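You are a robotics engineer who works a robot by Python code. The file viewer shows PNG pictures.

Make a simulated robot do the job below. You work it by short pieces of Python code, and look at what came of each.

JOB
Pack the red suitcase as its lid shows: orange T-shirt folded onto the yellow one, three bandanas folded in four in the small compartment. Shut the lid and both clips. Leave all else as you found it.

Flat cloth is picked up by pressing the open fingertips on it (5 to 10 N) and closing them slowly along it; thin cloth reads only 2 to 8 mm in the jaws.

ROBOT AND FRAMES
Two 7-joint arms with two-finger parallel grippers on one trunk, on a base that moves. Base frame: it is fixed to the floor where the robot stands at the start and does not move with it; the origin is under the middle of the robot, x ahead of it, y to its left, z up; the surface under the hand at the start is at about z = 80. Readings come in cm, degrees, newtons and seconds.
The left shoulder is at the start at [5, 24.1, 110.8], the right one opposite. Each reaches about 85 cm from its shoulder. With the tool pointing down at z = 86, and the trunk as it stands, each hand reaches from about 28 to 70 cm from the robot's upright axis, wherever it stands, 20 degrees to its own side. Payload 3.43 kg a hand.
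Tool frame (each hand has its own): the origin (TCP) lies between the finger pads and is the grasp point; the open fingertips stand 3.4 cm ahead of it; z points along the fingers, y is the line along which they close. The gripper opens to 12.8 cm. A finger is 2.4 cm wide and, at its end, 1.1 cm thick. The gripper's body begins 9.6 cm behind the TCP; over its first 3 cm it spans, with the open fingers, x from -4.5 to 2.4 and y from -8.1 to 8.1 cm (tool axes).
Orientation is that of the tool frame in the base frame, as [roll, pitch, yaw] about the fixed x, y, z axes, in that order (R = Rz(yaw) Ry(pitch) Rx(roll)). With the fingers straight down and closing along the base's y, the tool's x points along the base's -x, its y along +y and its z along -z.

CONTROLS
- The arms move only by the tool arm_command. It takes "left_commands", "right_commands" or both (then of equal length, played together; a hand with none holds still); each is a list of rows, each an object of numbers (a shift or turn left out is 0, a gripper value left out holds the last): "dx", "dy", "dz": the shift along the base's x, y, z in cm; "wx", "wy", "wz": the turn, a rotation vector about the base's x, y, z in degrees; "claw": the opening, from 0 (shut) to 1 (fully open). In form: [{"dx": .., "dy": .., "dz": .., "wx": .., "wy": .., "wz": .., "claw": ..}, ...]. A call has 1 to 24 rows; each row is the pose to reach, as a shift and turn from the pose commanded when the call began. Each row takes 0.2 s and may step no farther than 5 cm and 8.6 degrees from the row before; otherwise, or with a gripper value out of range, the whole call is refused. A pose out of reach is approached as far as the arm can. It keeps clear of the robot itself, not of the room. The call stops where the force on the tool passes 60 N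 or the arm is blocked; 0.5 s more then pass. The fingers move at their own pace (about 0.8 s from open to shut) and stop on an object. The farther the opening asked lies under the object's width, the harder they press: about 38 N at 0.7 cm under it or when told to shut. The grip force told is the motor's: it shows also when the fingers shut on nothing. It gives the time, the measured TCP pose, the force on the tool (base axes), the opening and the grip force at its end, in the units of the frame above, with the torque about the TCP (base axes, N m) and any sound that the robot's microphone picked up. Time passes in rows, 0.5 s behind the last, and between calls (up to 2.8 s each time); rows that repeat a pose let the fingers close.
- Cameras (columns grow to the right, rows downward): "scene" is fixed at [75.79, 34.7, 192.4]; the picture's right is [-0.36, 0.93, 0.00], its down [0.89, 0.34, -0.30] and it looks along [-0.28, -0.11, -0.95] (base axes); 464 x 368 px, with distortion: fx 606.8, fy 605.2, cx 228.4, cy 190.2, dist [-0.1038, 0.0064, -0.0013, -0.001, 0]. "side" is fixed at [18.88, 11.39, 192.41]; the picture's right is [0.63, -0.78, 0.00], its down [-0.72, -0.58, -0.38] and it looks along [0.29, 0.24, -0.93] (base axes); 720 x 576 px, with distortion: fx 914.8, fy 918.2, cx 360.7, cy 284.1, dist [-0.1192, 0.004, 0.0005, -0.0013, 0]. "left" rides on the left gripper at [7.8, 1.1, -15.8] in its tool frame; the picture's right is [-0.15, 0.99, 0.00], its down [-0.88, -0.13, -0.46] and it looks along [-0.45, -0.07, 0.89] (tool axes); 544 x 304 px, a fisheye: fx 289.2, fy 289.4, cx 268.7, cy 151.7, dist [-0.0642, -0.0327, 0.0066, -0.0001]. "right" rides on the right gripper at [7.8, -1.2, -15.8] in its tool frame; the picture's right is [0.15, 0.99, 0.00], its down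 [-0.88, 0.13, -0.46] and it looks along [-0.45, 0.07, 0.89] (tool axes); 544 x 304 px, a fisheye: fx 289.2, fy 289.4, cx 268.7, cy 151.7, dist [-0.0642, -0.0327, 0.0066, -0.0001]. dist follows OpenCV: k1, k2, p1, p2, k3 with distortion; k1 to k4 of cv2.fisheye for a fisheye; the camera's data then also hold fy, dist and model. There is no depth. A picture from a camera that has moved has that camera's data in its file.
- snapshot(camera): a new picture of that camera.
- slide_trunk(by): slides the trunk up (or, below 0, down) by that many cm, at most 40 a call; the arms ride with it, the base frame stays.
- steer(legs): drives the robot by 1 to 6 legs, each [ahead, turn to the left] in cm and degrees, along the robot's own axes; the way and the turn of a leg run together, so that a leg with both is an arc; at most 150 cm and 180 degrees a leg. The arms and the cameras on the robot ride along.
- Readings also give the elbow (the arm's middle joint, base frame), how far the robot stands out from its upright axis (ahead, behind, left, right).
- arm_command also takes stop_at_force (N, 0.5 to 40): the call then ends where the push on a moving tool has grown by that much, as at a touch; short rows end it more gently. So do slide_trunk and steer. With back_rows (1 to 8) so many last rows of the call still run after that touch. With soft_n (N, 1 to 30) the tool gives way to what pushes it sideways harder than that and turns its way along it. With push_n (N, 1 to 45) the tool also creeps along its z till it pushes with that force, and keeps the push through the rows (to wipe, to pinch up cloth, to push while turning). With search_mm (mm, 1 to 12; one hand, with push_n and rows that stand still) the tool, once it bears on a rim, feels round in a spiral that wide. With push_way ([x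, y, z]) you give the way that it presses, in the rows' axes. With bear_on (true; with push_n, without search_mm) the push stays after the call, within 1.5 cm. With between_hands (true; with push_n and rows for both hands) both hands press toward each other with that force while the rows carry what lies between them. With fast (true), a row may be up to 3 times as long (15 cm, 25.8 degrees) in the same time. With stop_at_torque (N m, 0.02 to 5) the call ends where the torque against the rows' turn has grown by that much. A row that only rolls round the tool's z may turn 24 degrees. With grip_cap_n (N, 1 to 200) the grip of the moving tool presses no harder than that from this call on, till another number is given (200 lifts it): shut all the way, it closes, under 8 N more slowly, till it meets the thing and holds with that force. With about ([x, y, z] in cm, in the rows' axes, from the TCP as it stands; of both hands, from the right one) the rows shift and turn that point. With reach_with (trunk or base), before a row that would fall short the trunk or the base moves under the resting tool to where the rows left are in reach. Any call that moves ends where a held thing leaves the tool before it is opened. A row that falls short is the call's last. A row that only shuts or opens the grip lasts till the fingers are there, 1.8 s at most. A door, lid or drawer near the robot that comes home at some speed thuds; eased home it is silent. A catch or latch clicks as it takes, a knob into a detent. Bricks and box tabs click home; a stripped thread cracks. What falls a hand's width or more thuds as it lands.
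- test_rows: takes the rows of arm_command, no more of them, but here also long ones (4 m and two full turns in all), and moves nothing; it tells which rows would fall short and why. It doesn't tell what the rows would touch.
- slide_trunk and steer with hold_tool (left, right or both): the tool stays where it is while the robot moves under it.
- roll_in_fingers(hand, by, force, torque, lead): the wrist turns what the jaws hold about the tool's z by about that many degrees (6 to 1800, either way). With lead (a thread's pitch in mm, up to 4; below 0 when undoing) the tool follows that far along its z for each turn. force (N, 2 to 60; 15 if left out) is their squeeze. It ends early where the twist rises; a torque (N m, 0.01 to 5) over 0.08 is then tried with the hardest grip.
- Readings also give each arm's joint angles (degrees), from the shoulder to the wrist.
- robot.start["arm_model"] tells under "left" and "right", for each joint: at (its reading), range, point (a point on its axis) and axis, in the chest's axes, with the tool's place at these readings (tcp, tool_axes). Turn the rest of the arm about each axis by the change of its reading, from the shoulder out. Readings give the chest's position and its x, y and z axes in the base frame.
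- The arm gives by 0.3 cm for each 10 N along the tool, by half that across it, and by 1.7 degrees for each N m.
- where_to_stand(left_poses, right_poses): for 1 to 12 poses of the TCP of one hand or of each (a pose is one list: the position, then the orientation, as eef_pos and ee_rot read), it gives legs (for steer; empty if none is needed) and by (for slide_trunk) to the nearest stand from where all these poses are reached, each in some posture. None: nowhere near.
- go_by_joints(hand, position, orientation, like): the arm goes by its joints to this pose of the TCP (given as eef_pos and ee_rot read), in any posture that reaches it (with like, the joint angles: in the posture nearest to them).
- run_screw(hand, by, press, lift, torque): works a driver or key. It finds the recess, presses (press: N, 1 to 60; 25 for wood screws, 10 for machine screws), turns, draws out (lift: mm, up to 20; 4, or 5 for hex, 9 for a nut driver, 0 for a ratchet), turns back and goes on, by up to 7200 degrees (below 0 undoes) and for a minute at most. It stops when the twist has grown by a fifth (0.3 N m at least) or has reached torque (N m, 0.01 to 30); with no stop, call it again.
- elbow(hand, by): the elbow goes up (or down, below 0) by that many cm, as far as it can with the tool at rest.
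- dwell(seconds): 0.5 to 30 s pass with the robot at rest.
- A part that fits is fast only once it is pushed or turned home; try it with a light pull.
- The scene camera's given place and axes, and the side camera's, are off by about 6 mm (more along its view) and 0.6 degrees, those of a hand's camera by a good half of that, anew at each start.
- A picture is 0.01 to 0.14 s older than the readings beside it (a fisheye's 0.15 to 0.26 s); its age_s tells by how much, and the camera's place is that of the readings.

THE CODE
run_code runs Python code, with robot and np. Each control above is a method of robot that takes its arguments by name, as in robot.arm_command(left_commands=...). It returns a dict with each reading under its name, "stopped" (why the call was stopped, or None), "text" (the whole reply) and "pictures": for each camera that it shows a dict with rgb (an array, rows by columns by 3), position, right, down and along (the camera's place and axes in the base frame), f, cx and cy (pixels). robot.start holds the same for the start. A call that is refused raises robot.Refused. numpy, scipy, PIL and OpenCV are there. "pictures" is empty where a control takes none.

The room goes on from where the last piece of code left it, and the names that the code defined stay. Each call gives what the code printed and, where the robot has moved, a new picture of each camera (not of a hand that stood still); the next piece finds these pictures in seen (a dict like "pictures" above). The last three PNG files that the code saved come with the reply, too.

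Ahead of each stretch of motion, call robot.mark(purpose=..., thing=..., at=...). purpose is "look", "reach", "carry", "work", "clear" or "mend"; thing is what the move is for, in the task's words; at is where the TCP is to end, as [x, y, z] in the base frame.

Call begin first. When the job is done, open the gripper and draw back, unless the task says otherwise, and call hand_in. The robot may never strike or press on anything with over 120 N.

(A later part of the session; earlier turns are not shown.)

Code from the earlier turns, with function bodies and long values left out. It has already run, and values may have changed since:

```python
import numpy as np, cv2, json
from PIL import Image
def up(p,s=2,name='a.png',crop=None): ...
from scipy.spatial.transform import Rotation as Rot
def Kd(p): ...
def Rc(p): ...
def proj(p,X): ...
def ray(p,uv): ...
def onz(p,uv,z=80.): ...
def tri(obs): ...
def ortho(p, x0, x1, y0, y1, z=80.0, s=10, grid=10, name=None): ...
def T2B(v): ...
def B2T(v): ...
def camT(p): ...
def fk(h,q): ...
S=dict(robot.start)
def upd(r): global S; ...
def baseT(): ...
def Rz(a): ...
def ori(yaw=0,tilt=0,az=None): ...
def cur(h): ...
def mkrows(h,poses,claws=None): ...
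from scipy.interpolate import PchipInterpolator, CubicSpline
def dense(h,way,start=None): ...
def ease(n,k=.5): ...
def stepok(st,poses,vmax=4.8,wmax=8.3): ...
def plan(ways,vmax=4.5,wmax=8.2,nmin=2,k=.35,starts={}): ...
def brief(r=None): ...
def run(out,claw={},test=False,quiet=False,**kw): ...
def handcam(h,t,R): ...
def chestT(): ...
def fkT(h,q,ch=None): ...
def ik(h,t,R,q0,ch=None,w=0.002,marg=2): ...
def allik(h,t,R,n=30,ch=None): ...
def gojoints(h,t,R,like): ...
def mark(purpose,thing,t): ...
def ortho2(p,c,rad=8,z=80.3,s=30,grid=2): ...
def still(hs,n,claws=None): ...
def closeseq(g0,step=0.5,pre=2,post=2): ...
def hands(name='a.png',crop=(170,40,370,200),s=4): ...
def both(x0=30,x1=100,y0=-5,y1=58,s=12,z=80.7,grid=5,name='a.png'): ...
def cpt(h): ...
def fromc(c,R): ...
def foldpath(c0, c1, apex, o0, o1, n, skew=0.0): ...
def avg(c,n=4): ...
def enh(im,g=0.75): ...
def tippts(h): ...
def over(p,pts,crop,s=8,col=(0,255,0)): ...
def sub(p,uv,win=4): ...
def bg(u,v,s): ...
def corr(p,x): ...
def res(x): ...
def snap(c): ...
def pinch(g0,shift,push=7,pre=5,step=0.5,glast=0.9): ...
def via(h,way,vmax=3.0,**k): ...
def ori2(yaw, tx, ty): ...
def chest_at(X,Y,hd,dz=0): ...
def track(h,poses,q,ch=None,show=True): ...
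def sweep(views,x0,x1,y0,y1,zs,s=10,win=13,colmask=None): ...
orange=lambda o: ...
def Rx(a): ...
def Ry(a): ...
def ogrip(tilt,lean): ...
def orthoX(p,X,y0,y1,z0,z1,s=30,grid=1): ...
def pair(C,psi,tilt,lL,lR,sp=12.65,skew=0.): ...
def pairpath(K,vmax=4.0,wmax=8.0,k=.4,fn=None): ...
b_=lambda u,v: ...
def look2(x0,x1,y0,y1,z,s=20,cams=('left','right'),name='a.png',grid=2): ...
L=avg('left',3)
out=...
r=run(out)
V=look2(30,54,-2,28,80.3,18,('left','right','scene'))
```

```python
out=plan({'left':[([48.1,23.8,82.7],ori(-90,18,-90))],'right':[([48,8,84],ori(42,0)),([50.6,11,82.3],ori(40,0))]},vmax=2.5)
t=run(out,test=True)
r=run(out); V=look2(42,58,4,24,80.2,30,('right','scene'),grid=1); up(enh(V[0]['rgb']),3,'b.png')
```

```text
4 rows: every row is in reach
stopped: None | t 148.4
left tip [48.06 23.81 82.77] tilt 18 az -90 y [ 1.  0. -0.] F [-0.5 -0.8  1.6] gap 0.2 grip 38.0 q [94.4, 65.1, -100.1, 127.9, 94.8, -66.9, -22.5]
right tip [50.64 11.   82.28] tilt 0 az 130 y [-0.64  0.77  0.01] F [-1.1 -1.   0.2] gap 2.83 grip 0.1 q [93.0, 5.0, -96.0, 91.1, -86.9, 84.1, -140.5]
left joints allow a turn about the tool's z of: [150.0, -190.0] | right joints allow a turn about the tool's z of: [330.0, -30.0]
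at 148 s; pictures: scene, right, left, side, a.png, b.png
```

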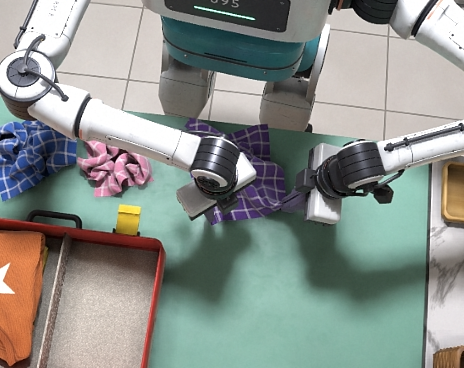

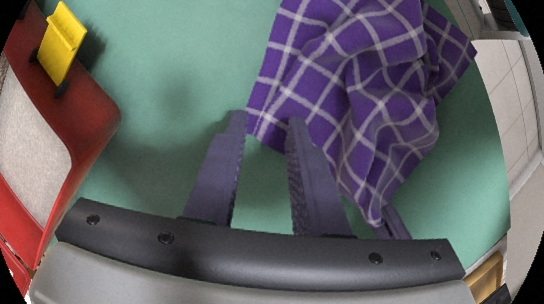

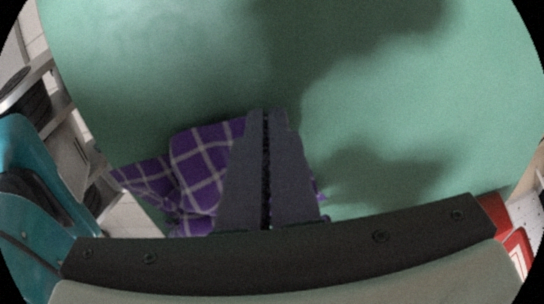

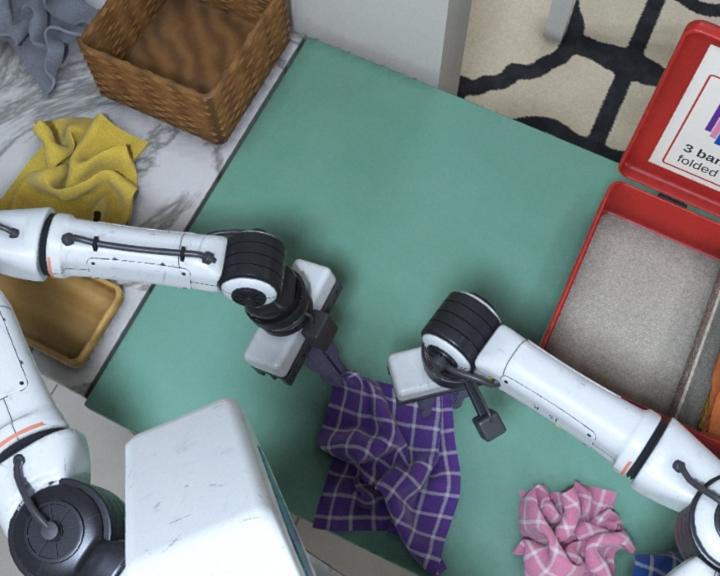

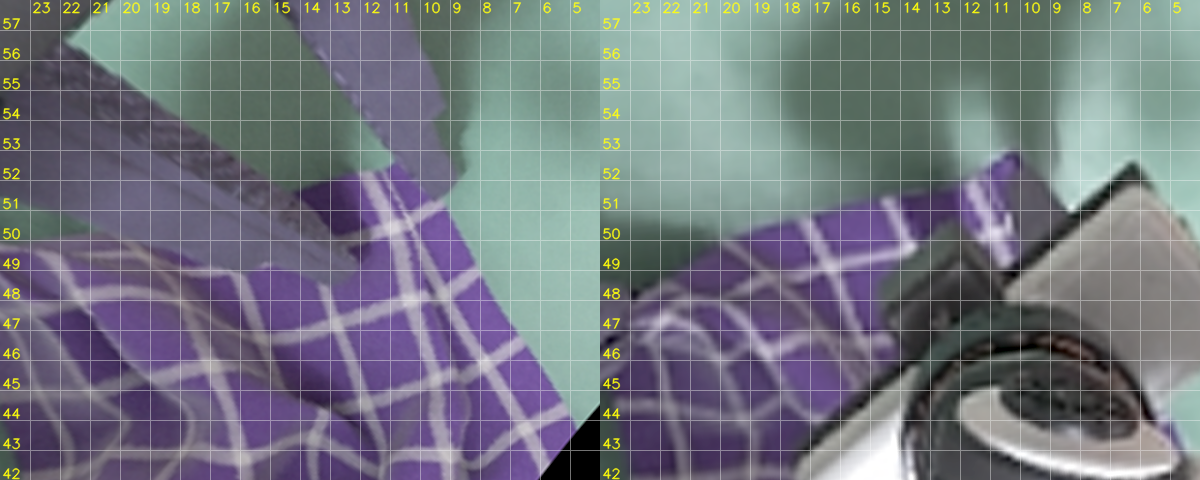

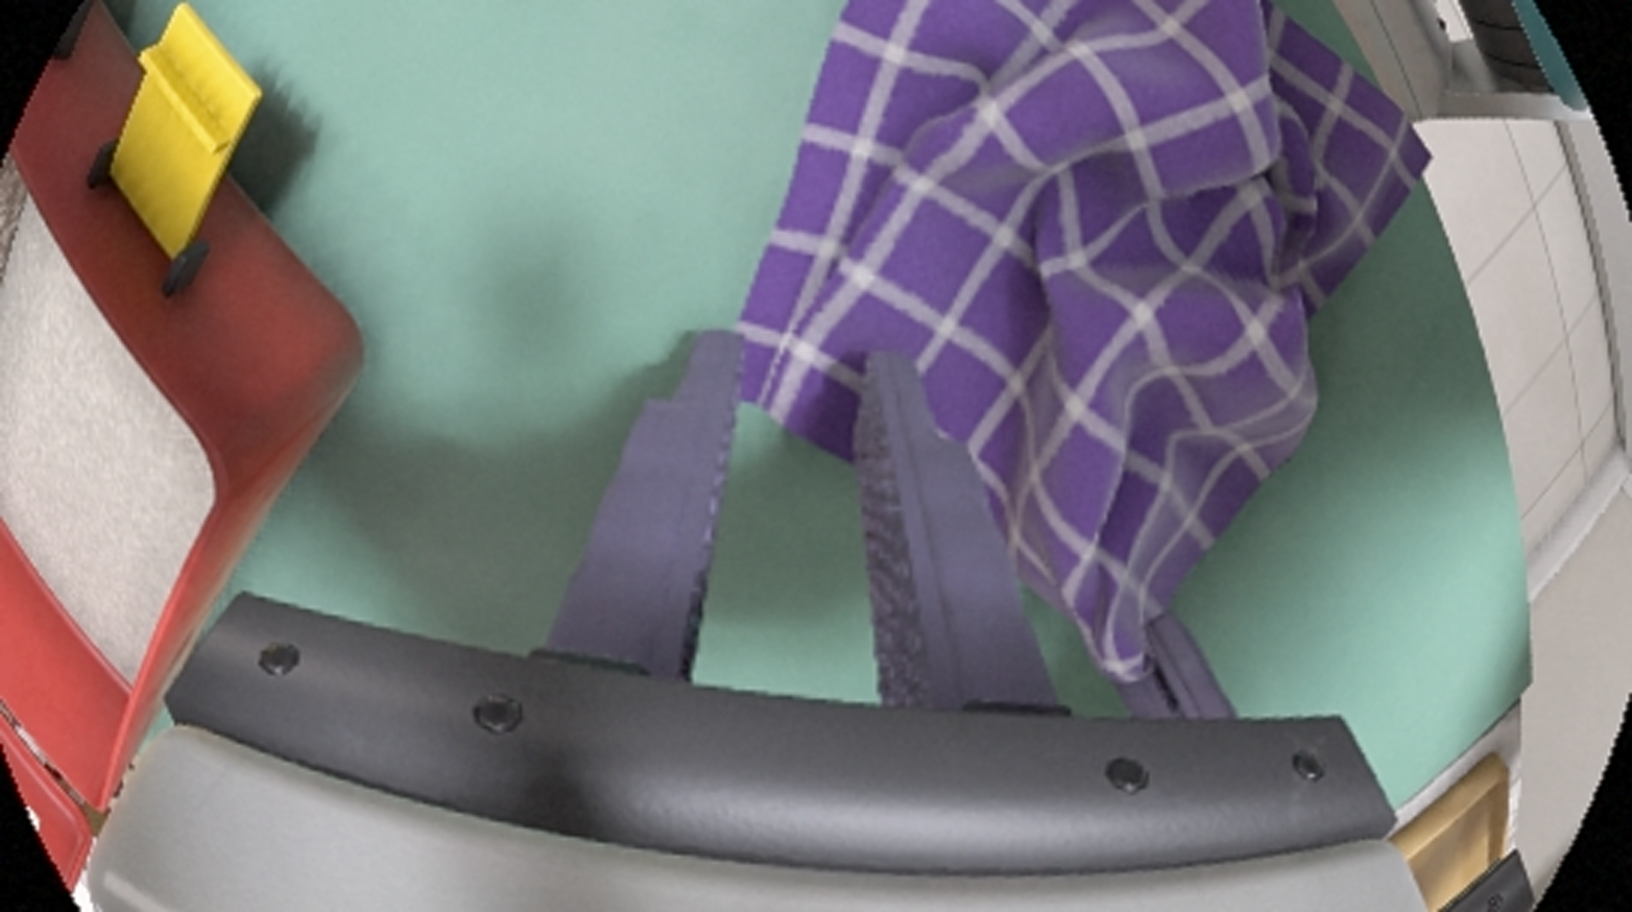

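```python
out=plan({'right':[([50.7,9.3,82.0],ori(-67,0))]},wmax=8.4,k=.1)
t=run(out,test=True)
r=run(out,quiet=True); V=look2(42,58,2,20,80.2,30,('right','scene'),grid=1); up(enh(V[0]['rgb']),6,'b.png',(160,20,380,170)); brief(r)
```

```text
14 rows: every row is in reach
stopped: None | t 151.5
left tip [48.07 23.81 82.75] tilt 18 az -90 y [ 1.  0. -0.] F [-0.4 -0.6  1.7] gap 0.2 grip 37.9 q [94.5, 65.0, -100.1, 127.9, 94.8, -67.1, -22.3]
right tip [50.69  9.29 82.07] tilt 0 az -131 y [ 0.92  0.39 -0.  ] F [ 0.2  1.1 -1. ] gap 2.83 grip 0.1 q [95.2, 7.5, -98.7, 93.3, -85.2, 81.9, -33.9]
right joints allow a turn about the tool's z of: [210.0, -130.0]
at 152 s; pictures: scene, right, side, a.png, b.png
```

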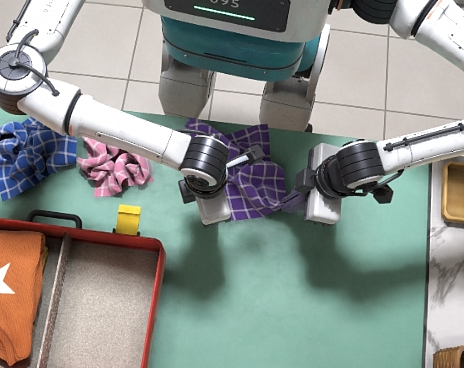

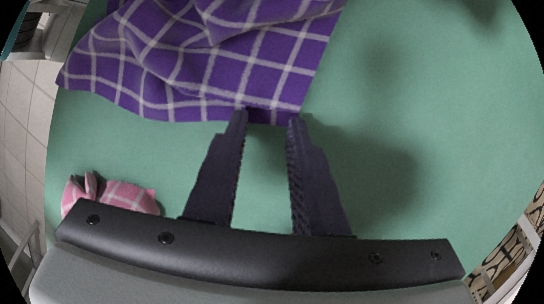

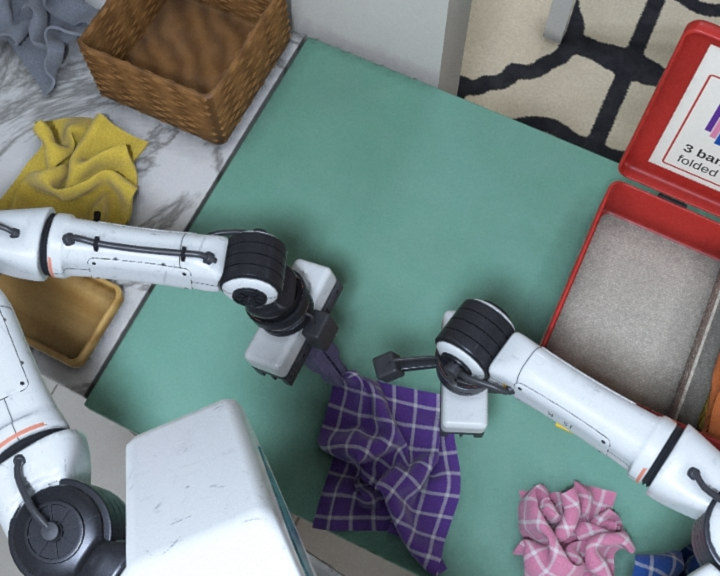

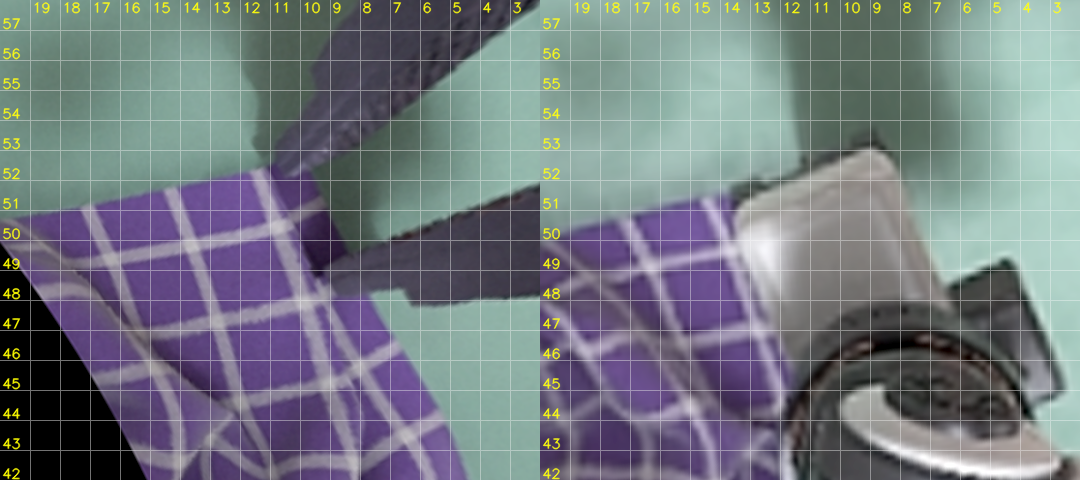

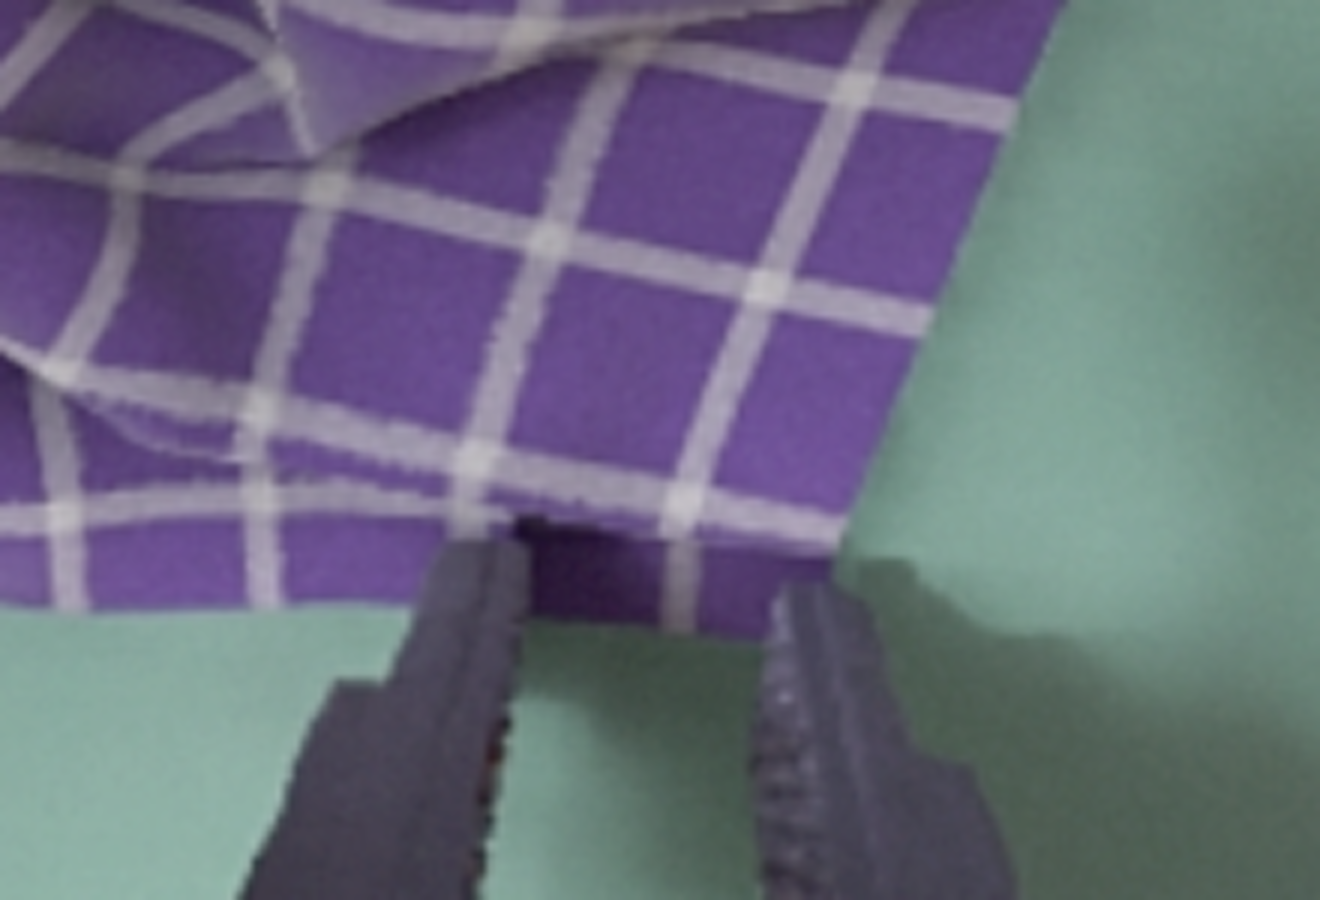

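```python
r=run(plan({'right':[([50.75,9.08,80.55],ori(-67,0))]},vmax=1.0),quiet=True)
r=pinch({'right':2.8},{'right':[-0.5,-0.2,0]},push=6,pre=4)
up(enh(avg('right',2)['rgb']),6,'b.png',(160,20,380,170))
```

```text
stopped: None | t 154.9
left tip [48.07 23.82 82.75] tilt 18 az -90 y [ 1.  0. -0.] F [-0.2 -0.7  1.6] gap 0.2 grip 37.5 q [94.5, 65.0, -100.1, 127.9, 94.8, -67.1, -22.3]
right tip [50.24  8.93 80.17] tilt 0 az 76 y [0.92 0.39 0.01] F [1.8 0.4 4.4] gap 0.19 grip 29.9 q [93.4, 8.6, -100.1, 95.2, -87.5, 79.7, -33.2]
right joints allow a turn about the tool's z of: [220.0, -130.0]
at 155 s; pictures: scene, right, side, b.png
```

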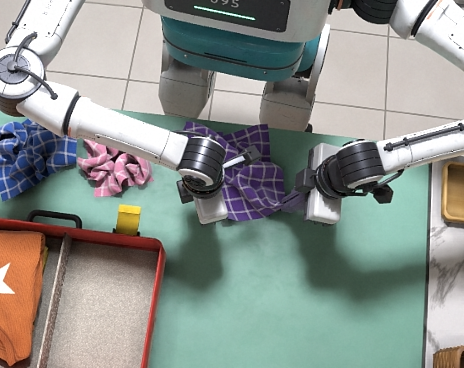

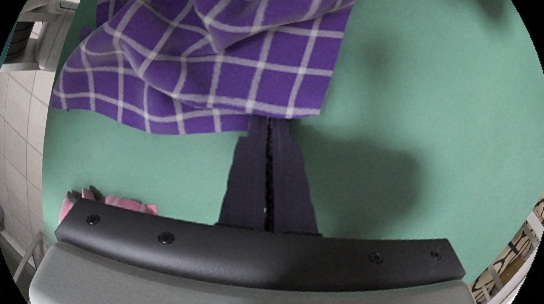

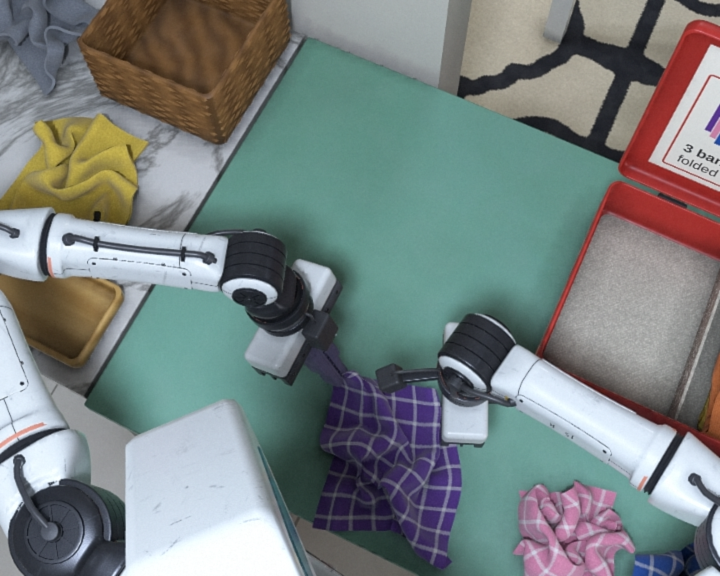

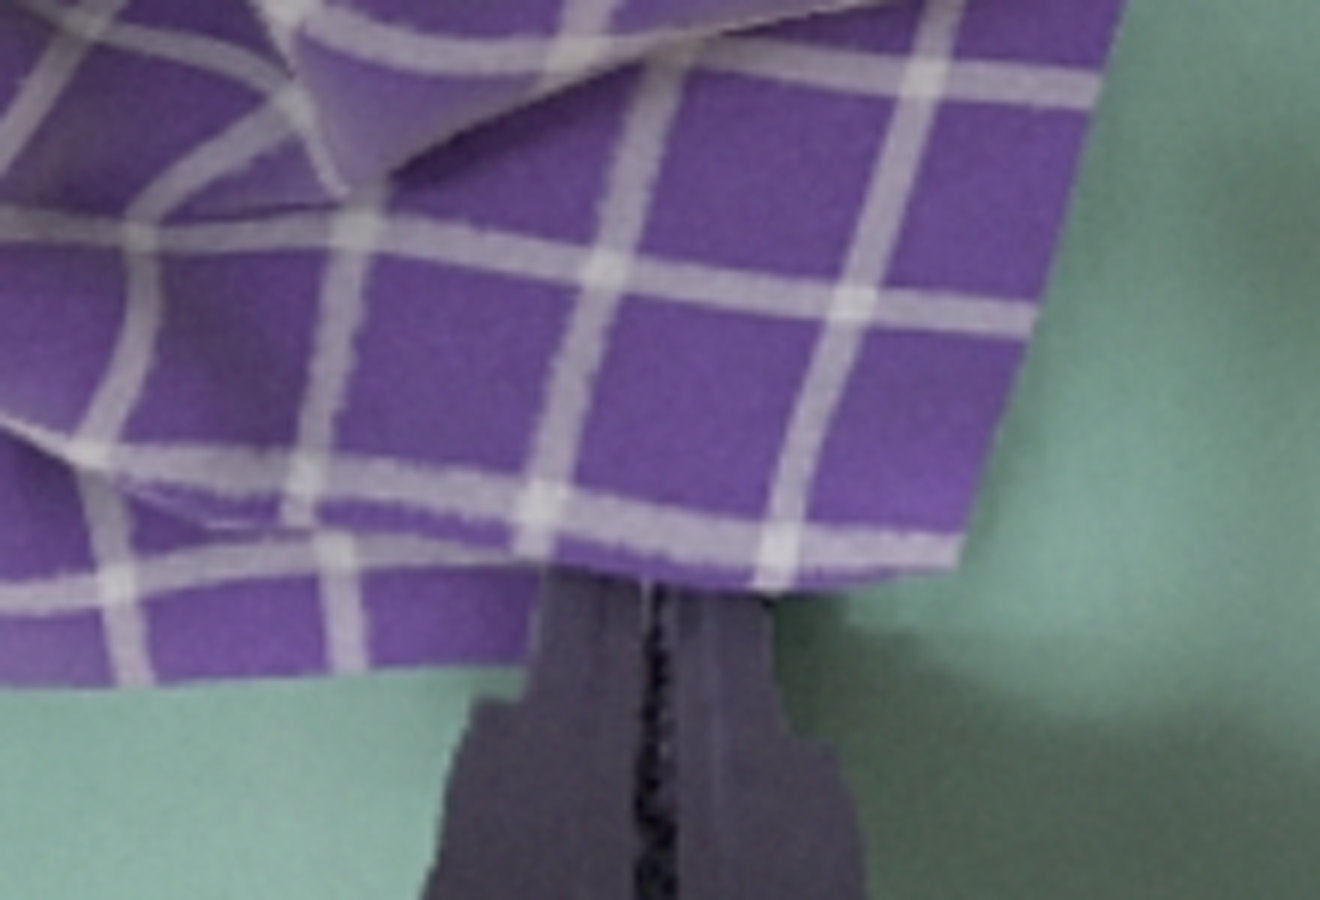

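```python
def pair2(C,psi,tilt,sp,lL,lR,yR=-90,yL=-90):
    Z=Rz(psi); C=np.array(C,float); d=Z@[0,sp/2,0]
    return {'left':(C+d,Z@Ry(-tilt)@ori(yL,lL,-90)),'right':(C-d,Z@Ry(-tilt)@ori(yR,lR,90))}
def path2(K,vmax=3.5,wmax=8,k=.4,fn=pair2):
    # first key is the present pose of the hands; its mismatch to the pair model fades out over the first stretch
    K=np.array(K,float); W=[fn(k_[:3],*k_[3:]) for k_ in K]; s=[0]
    for a,b in zip(W[:-1],W[1:]):
        s.append(s[-1]+max(max(np.linalg.norm(b[h][0]-a[h][0])/vmax,np.degrees(Rot.from_matrix(b[h][1]@a[h][1].T).magnitude())/wmax) for h in a))
    pc=PchipInterpolator(s,K); off={h:(cur(h)[0]-W[0][h][0],Rot.from_matrix(cur(h)[1]@W[0][h][1].T).as_rotvec()) for h in W[0]}
    for n in range(2,200):
        out={h:[] for h in off}
        for u in ease(n,k)*s[-1]:
            v=pc(u); q=fn(v[:3],*v[3:]); f=max(0,1-u/s[1])
            for h in off: out[h].append((q[h][0]+f*off[h][0],Rot.from_rotvec(f*off[h][1]).as_matrix()@q[h][1]))
        if all(stepok(cur(h),out[h],vmax,wmax) for h in out): return out
K=[[49.2,16.4,81.5,8,0,15,18,0,-75,-98],[54,18,88,5,3,18.5,14,3,-80,-94],[62,20.5,98,1,10,20.3,10,6,-86,-90],[67,21,103,0,15,20.5,10,8,-90,-90]]
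out=path2(K); t=run(out,test=True)
if 'every row' in t['text']:
    r=run(out); up(enh(avg('side',2)['rgb']),2,'a.png'); hands('b.png',(0,0,544,304),1.6)
```

```text
11 rows: every row is in reach
stopped: None | t 157.7
left tip [ 67.05  31.24 102.98] tilt 18 az -34 y [ 0.97 -0.    0.26] F [-0.3 -2.  -0.6] gap 0.2 grip 38.0 q [113.8, 52.0, -90.9, 89.7, 101.2, -90.6, -45.8]
right tip [ 66.98  10.76 102.86] tilt 17 az 27 y [0.97 0.   0.26] F [ 1.5 -2.   0. ] gap 0.19 grip 29.3 q [110.2, 0.6, -87.1, 59.3, -81.6, 87.8, -37.1]
left joints allow a turn about the tool's z of: [120.0, -220.0] | right joints allow a turn about the tool's z of: [210.0, -130.0]
at 159 s; pictures: scene, right, left, side, a.png, b.png
```

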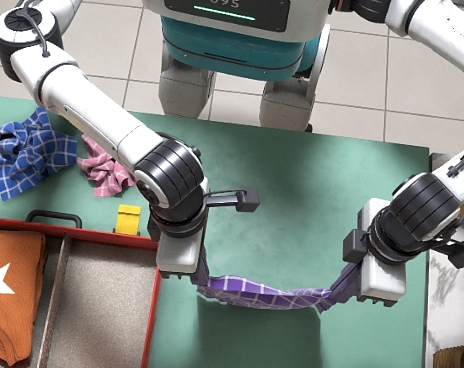

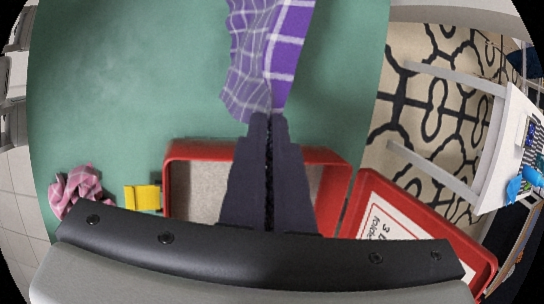

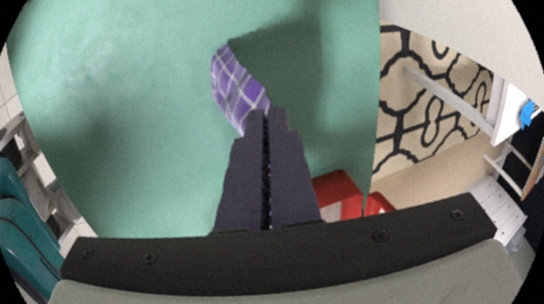

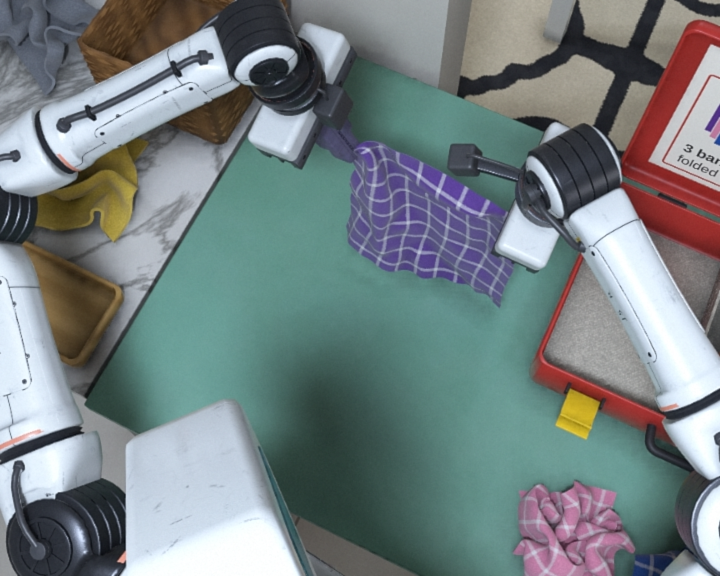

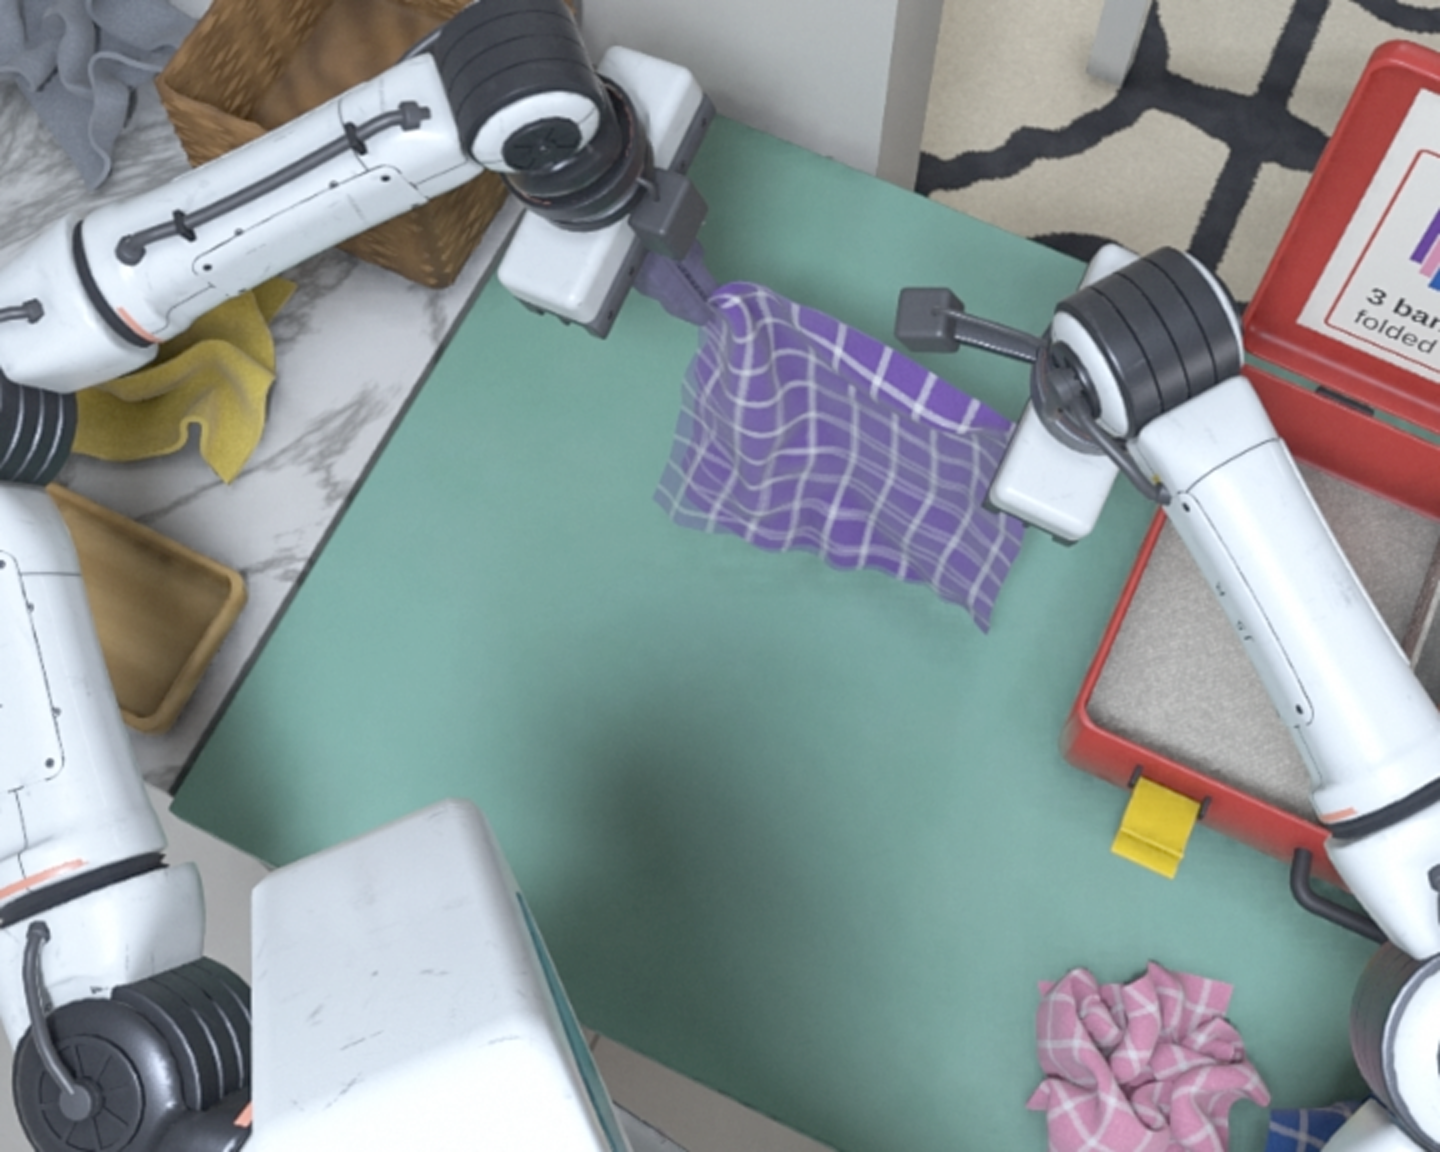

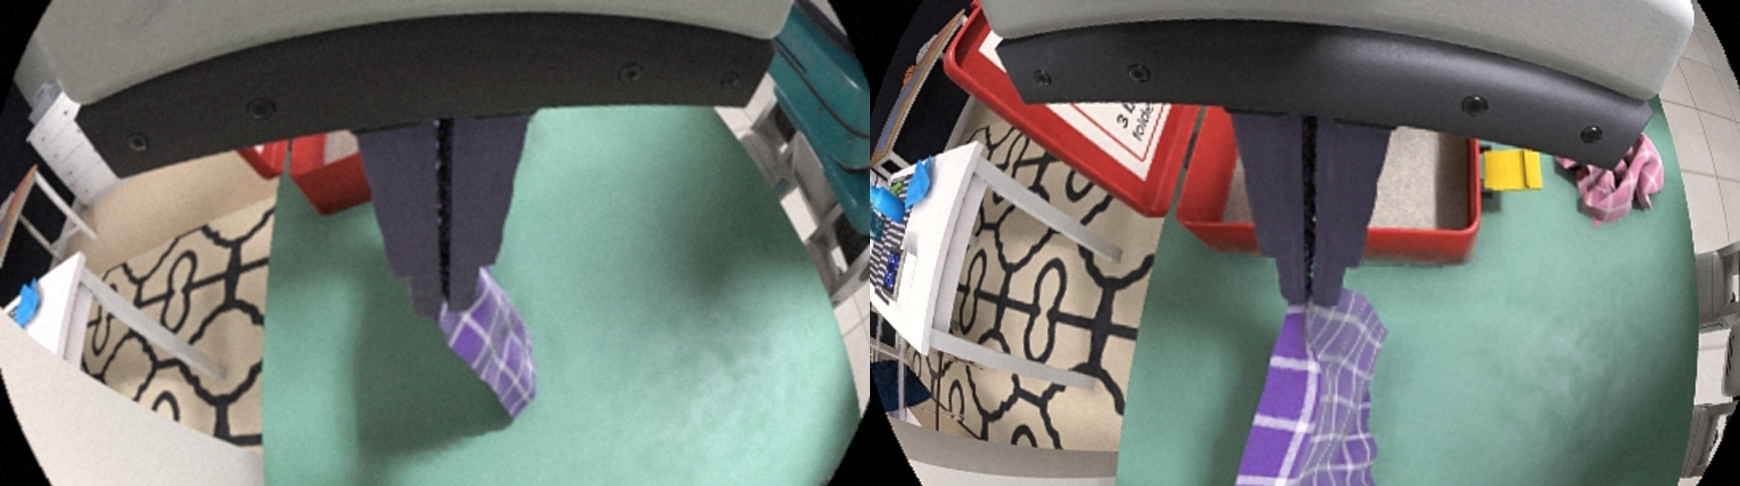

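```python
A,B,L,Rr=avg('side',3),avg('scene',3),avg('left',3),avg('right',3)
Image.fromarray(enh(orthoX(A,66.5,4,38,76,108,28,grid=2))).save('a.png')
print('left bottom',tri([(A,bg(655,497,2)),(L,(223,41))]))
print('right bottom',onz(A,bg(987,633,2),80.5),onz(A,bg(987,633,2),82),tri([(A,bg(987,633,2)),(Rr,(221,96))]))
up(enh(A['rgb']),6,'b.png',(310,120,530,330))
```

```text
left bottom (array([66.16022181, 32.7538298 , 78.67687144]), [1.66, 1.66])
right bottom [64.65284063  9.31244512 80.5       ] [64.06494592  9.28243122 82.        ] (array([66.63093088,  8.82529804, 76.73049584]), [0.73, 0.73])
at 161 s; pictures: a.png, b.png
```

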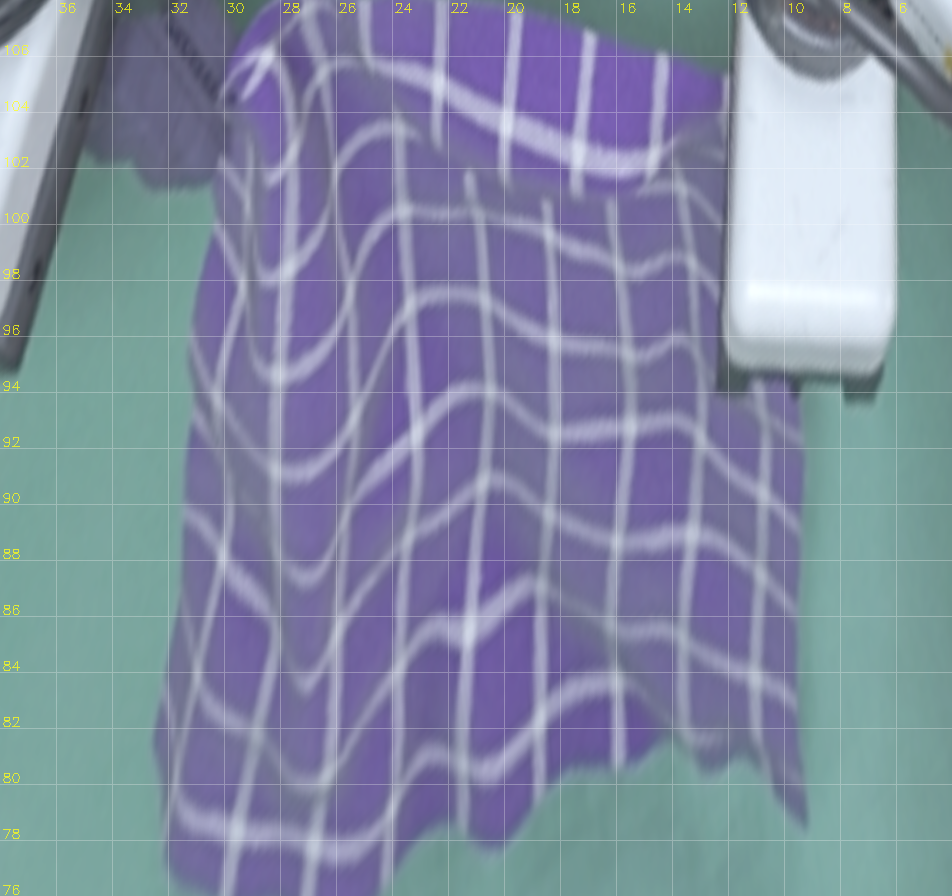

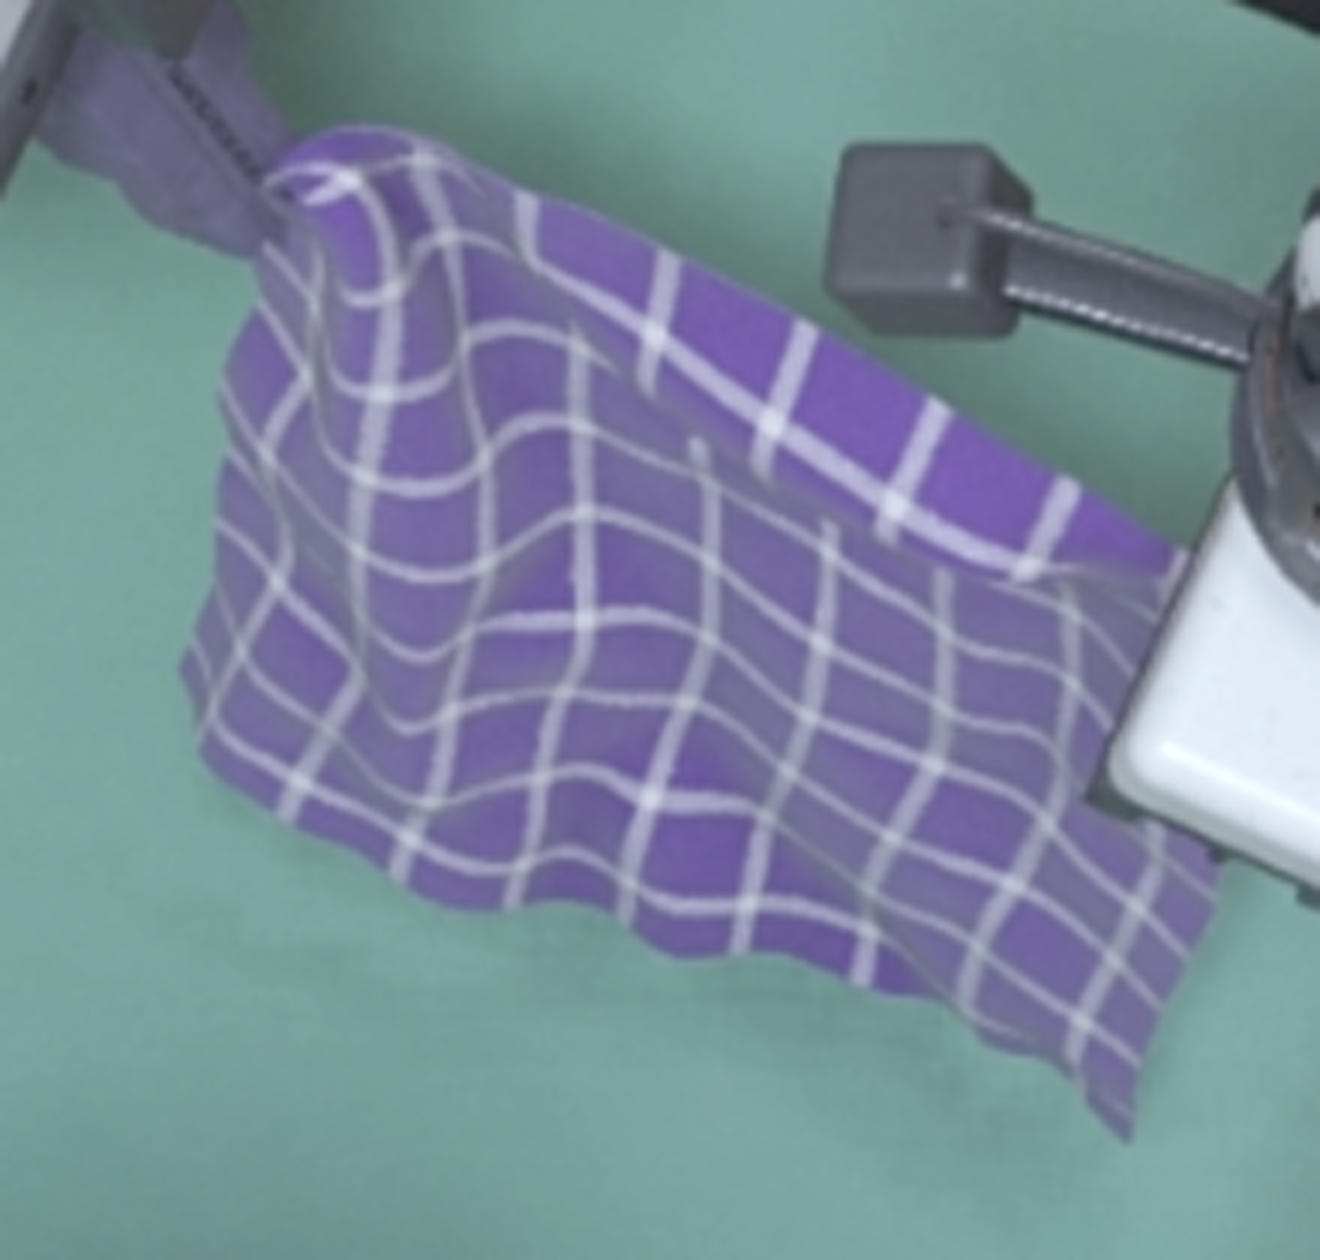

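```python
print(cur('left'),cur('right'))
ps=avg('side',3); pc=avg('scene',3)
from PIL import Image
Image.fromarray(ps['rgb'].astype(np.uint8)).save('s1.png')
Image.fromarray(pc['rgb'].astype(np.uint8)).resize((928,736)).save('s2.png')
```

```text
(array([ 67.04556452,  31.2394176 , 102.9780986 ]), array([[ 0.04650049,  0.96680281,  0.25125692],
       [ 0.98604042, -0.00416698, -0.16645397],
       [-0.15988119,  0.25548967, -0.95350041]])) (array([ 66.97833553,  10.75850416, 102.86327739]), array([[-0.03635476,  0.96602063,  0.25589545],
       [ 0.99144839,  0.00275055,  0.13047039],
       [ 0.12533323,  0.25845035, -0.95785959]]))
at 161 s; pictures: s1.png, s2.png
```

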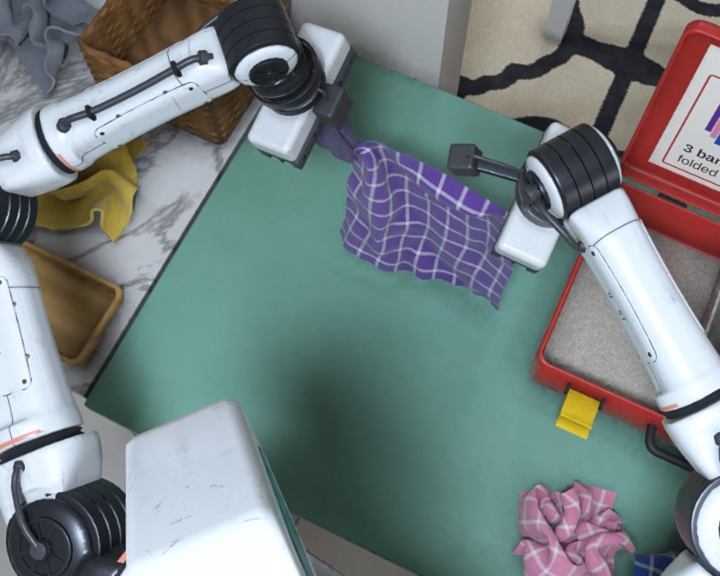

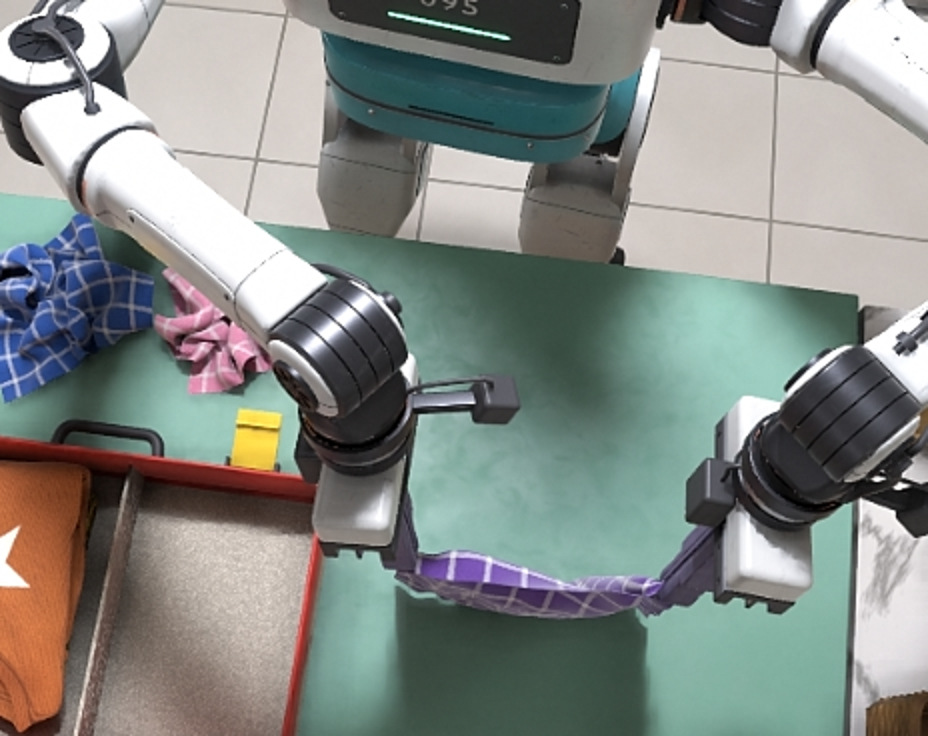

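```python
up(ps,4,'a.png',(310,110,550,330))
up(pc,6,'b.png',(180,250,360,330))
hands('c.png',crop=(120,20,420,260),s=3)
print(S['text'] if 'text' in S else S.keys())
```

```text
clock: 157.7
left_eef_pos: [57.26, 45.98, 106.22]
left_ee_rot: [165.0, 9.2, 100.4]
left_force: [0.2, -2.0, -0.6]
left_ft_torque: [0.1, -0.1, -0.06]
left_finger_gap: 0.2
left_grasp_force: 38.0
left_joint angles: [113.8, 52.0, -90.9, 89.7, 101.2, -90.6, -45.8]
left_elbow: [25.8, 62.4, 119.1]
right_eef_pos: [62.05, 25.03, 106.12]
right_ee_rot: [164.9, -7.2, 105.2]
right_force: [1.9, -1.6, 0.0]
right_ft_torque: [0.14, 0.13, 0.13]
right_finger_gap: 0.19
right_grasp_force: 29.3
right_joint angles: [110.2, 0.6, -87.1, 59.3, -81.6, 87.8, -37.1]
right_elbow: [44.1, -5.6, 121.6]
left joints allow a turn about the tool's z of: [120.0, -220.0]
right joints allow a turn about the tool's z of: [210.0, -130.0]
trunk travel left (down, up): [-27.9, 12.2]
robot x, y, heading: [7.7, 12.59, 7.0]
stands out: [60.0, 28.0, 54.0, 29.0]
chest position: [7.59, 12.62, 110.78]
chest axes: [[0.993, 0.1184, 0.0001], [-0.1184, 0.993, 0.0], [-0.0001, 0.0, 1.0]]
at 161 s; pictures: a.png, b.png, c.png
```

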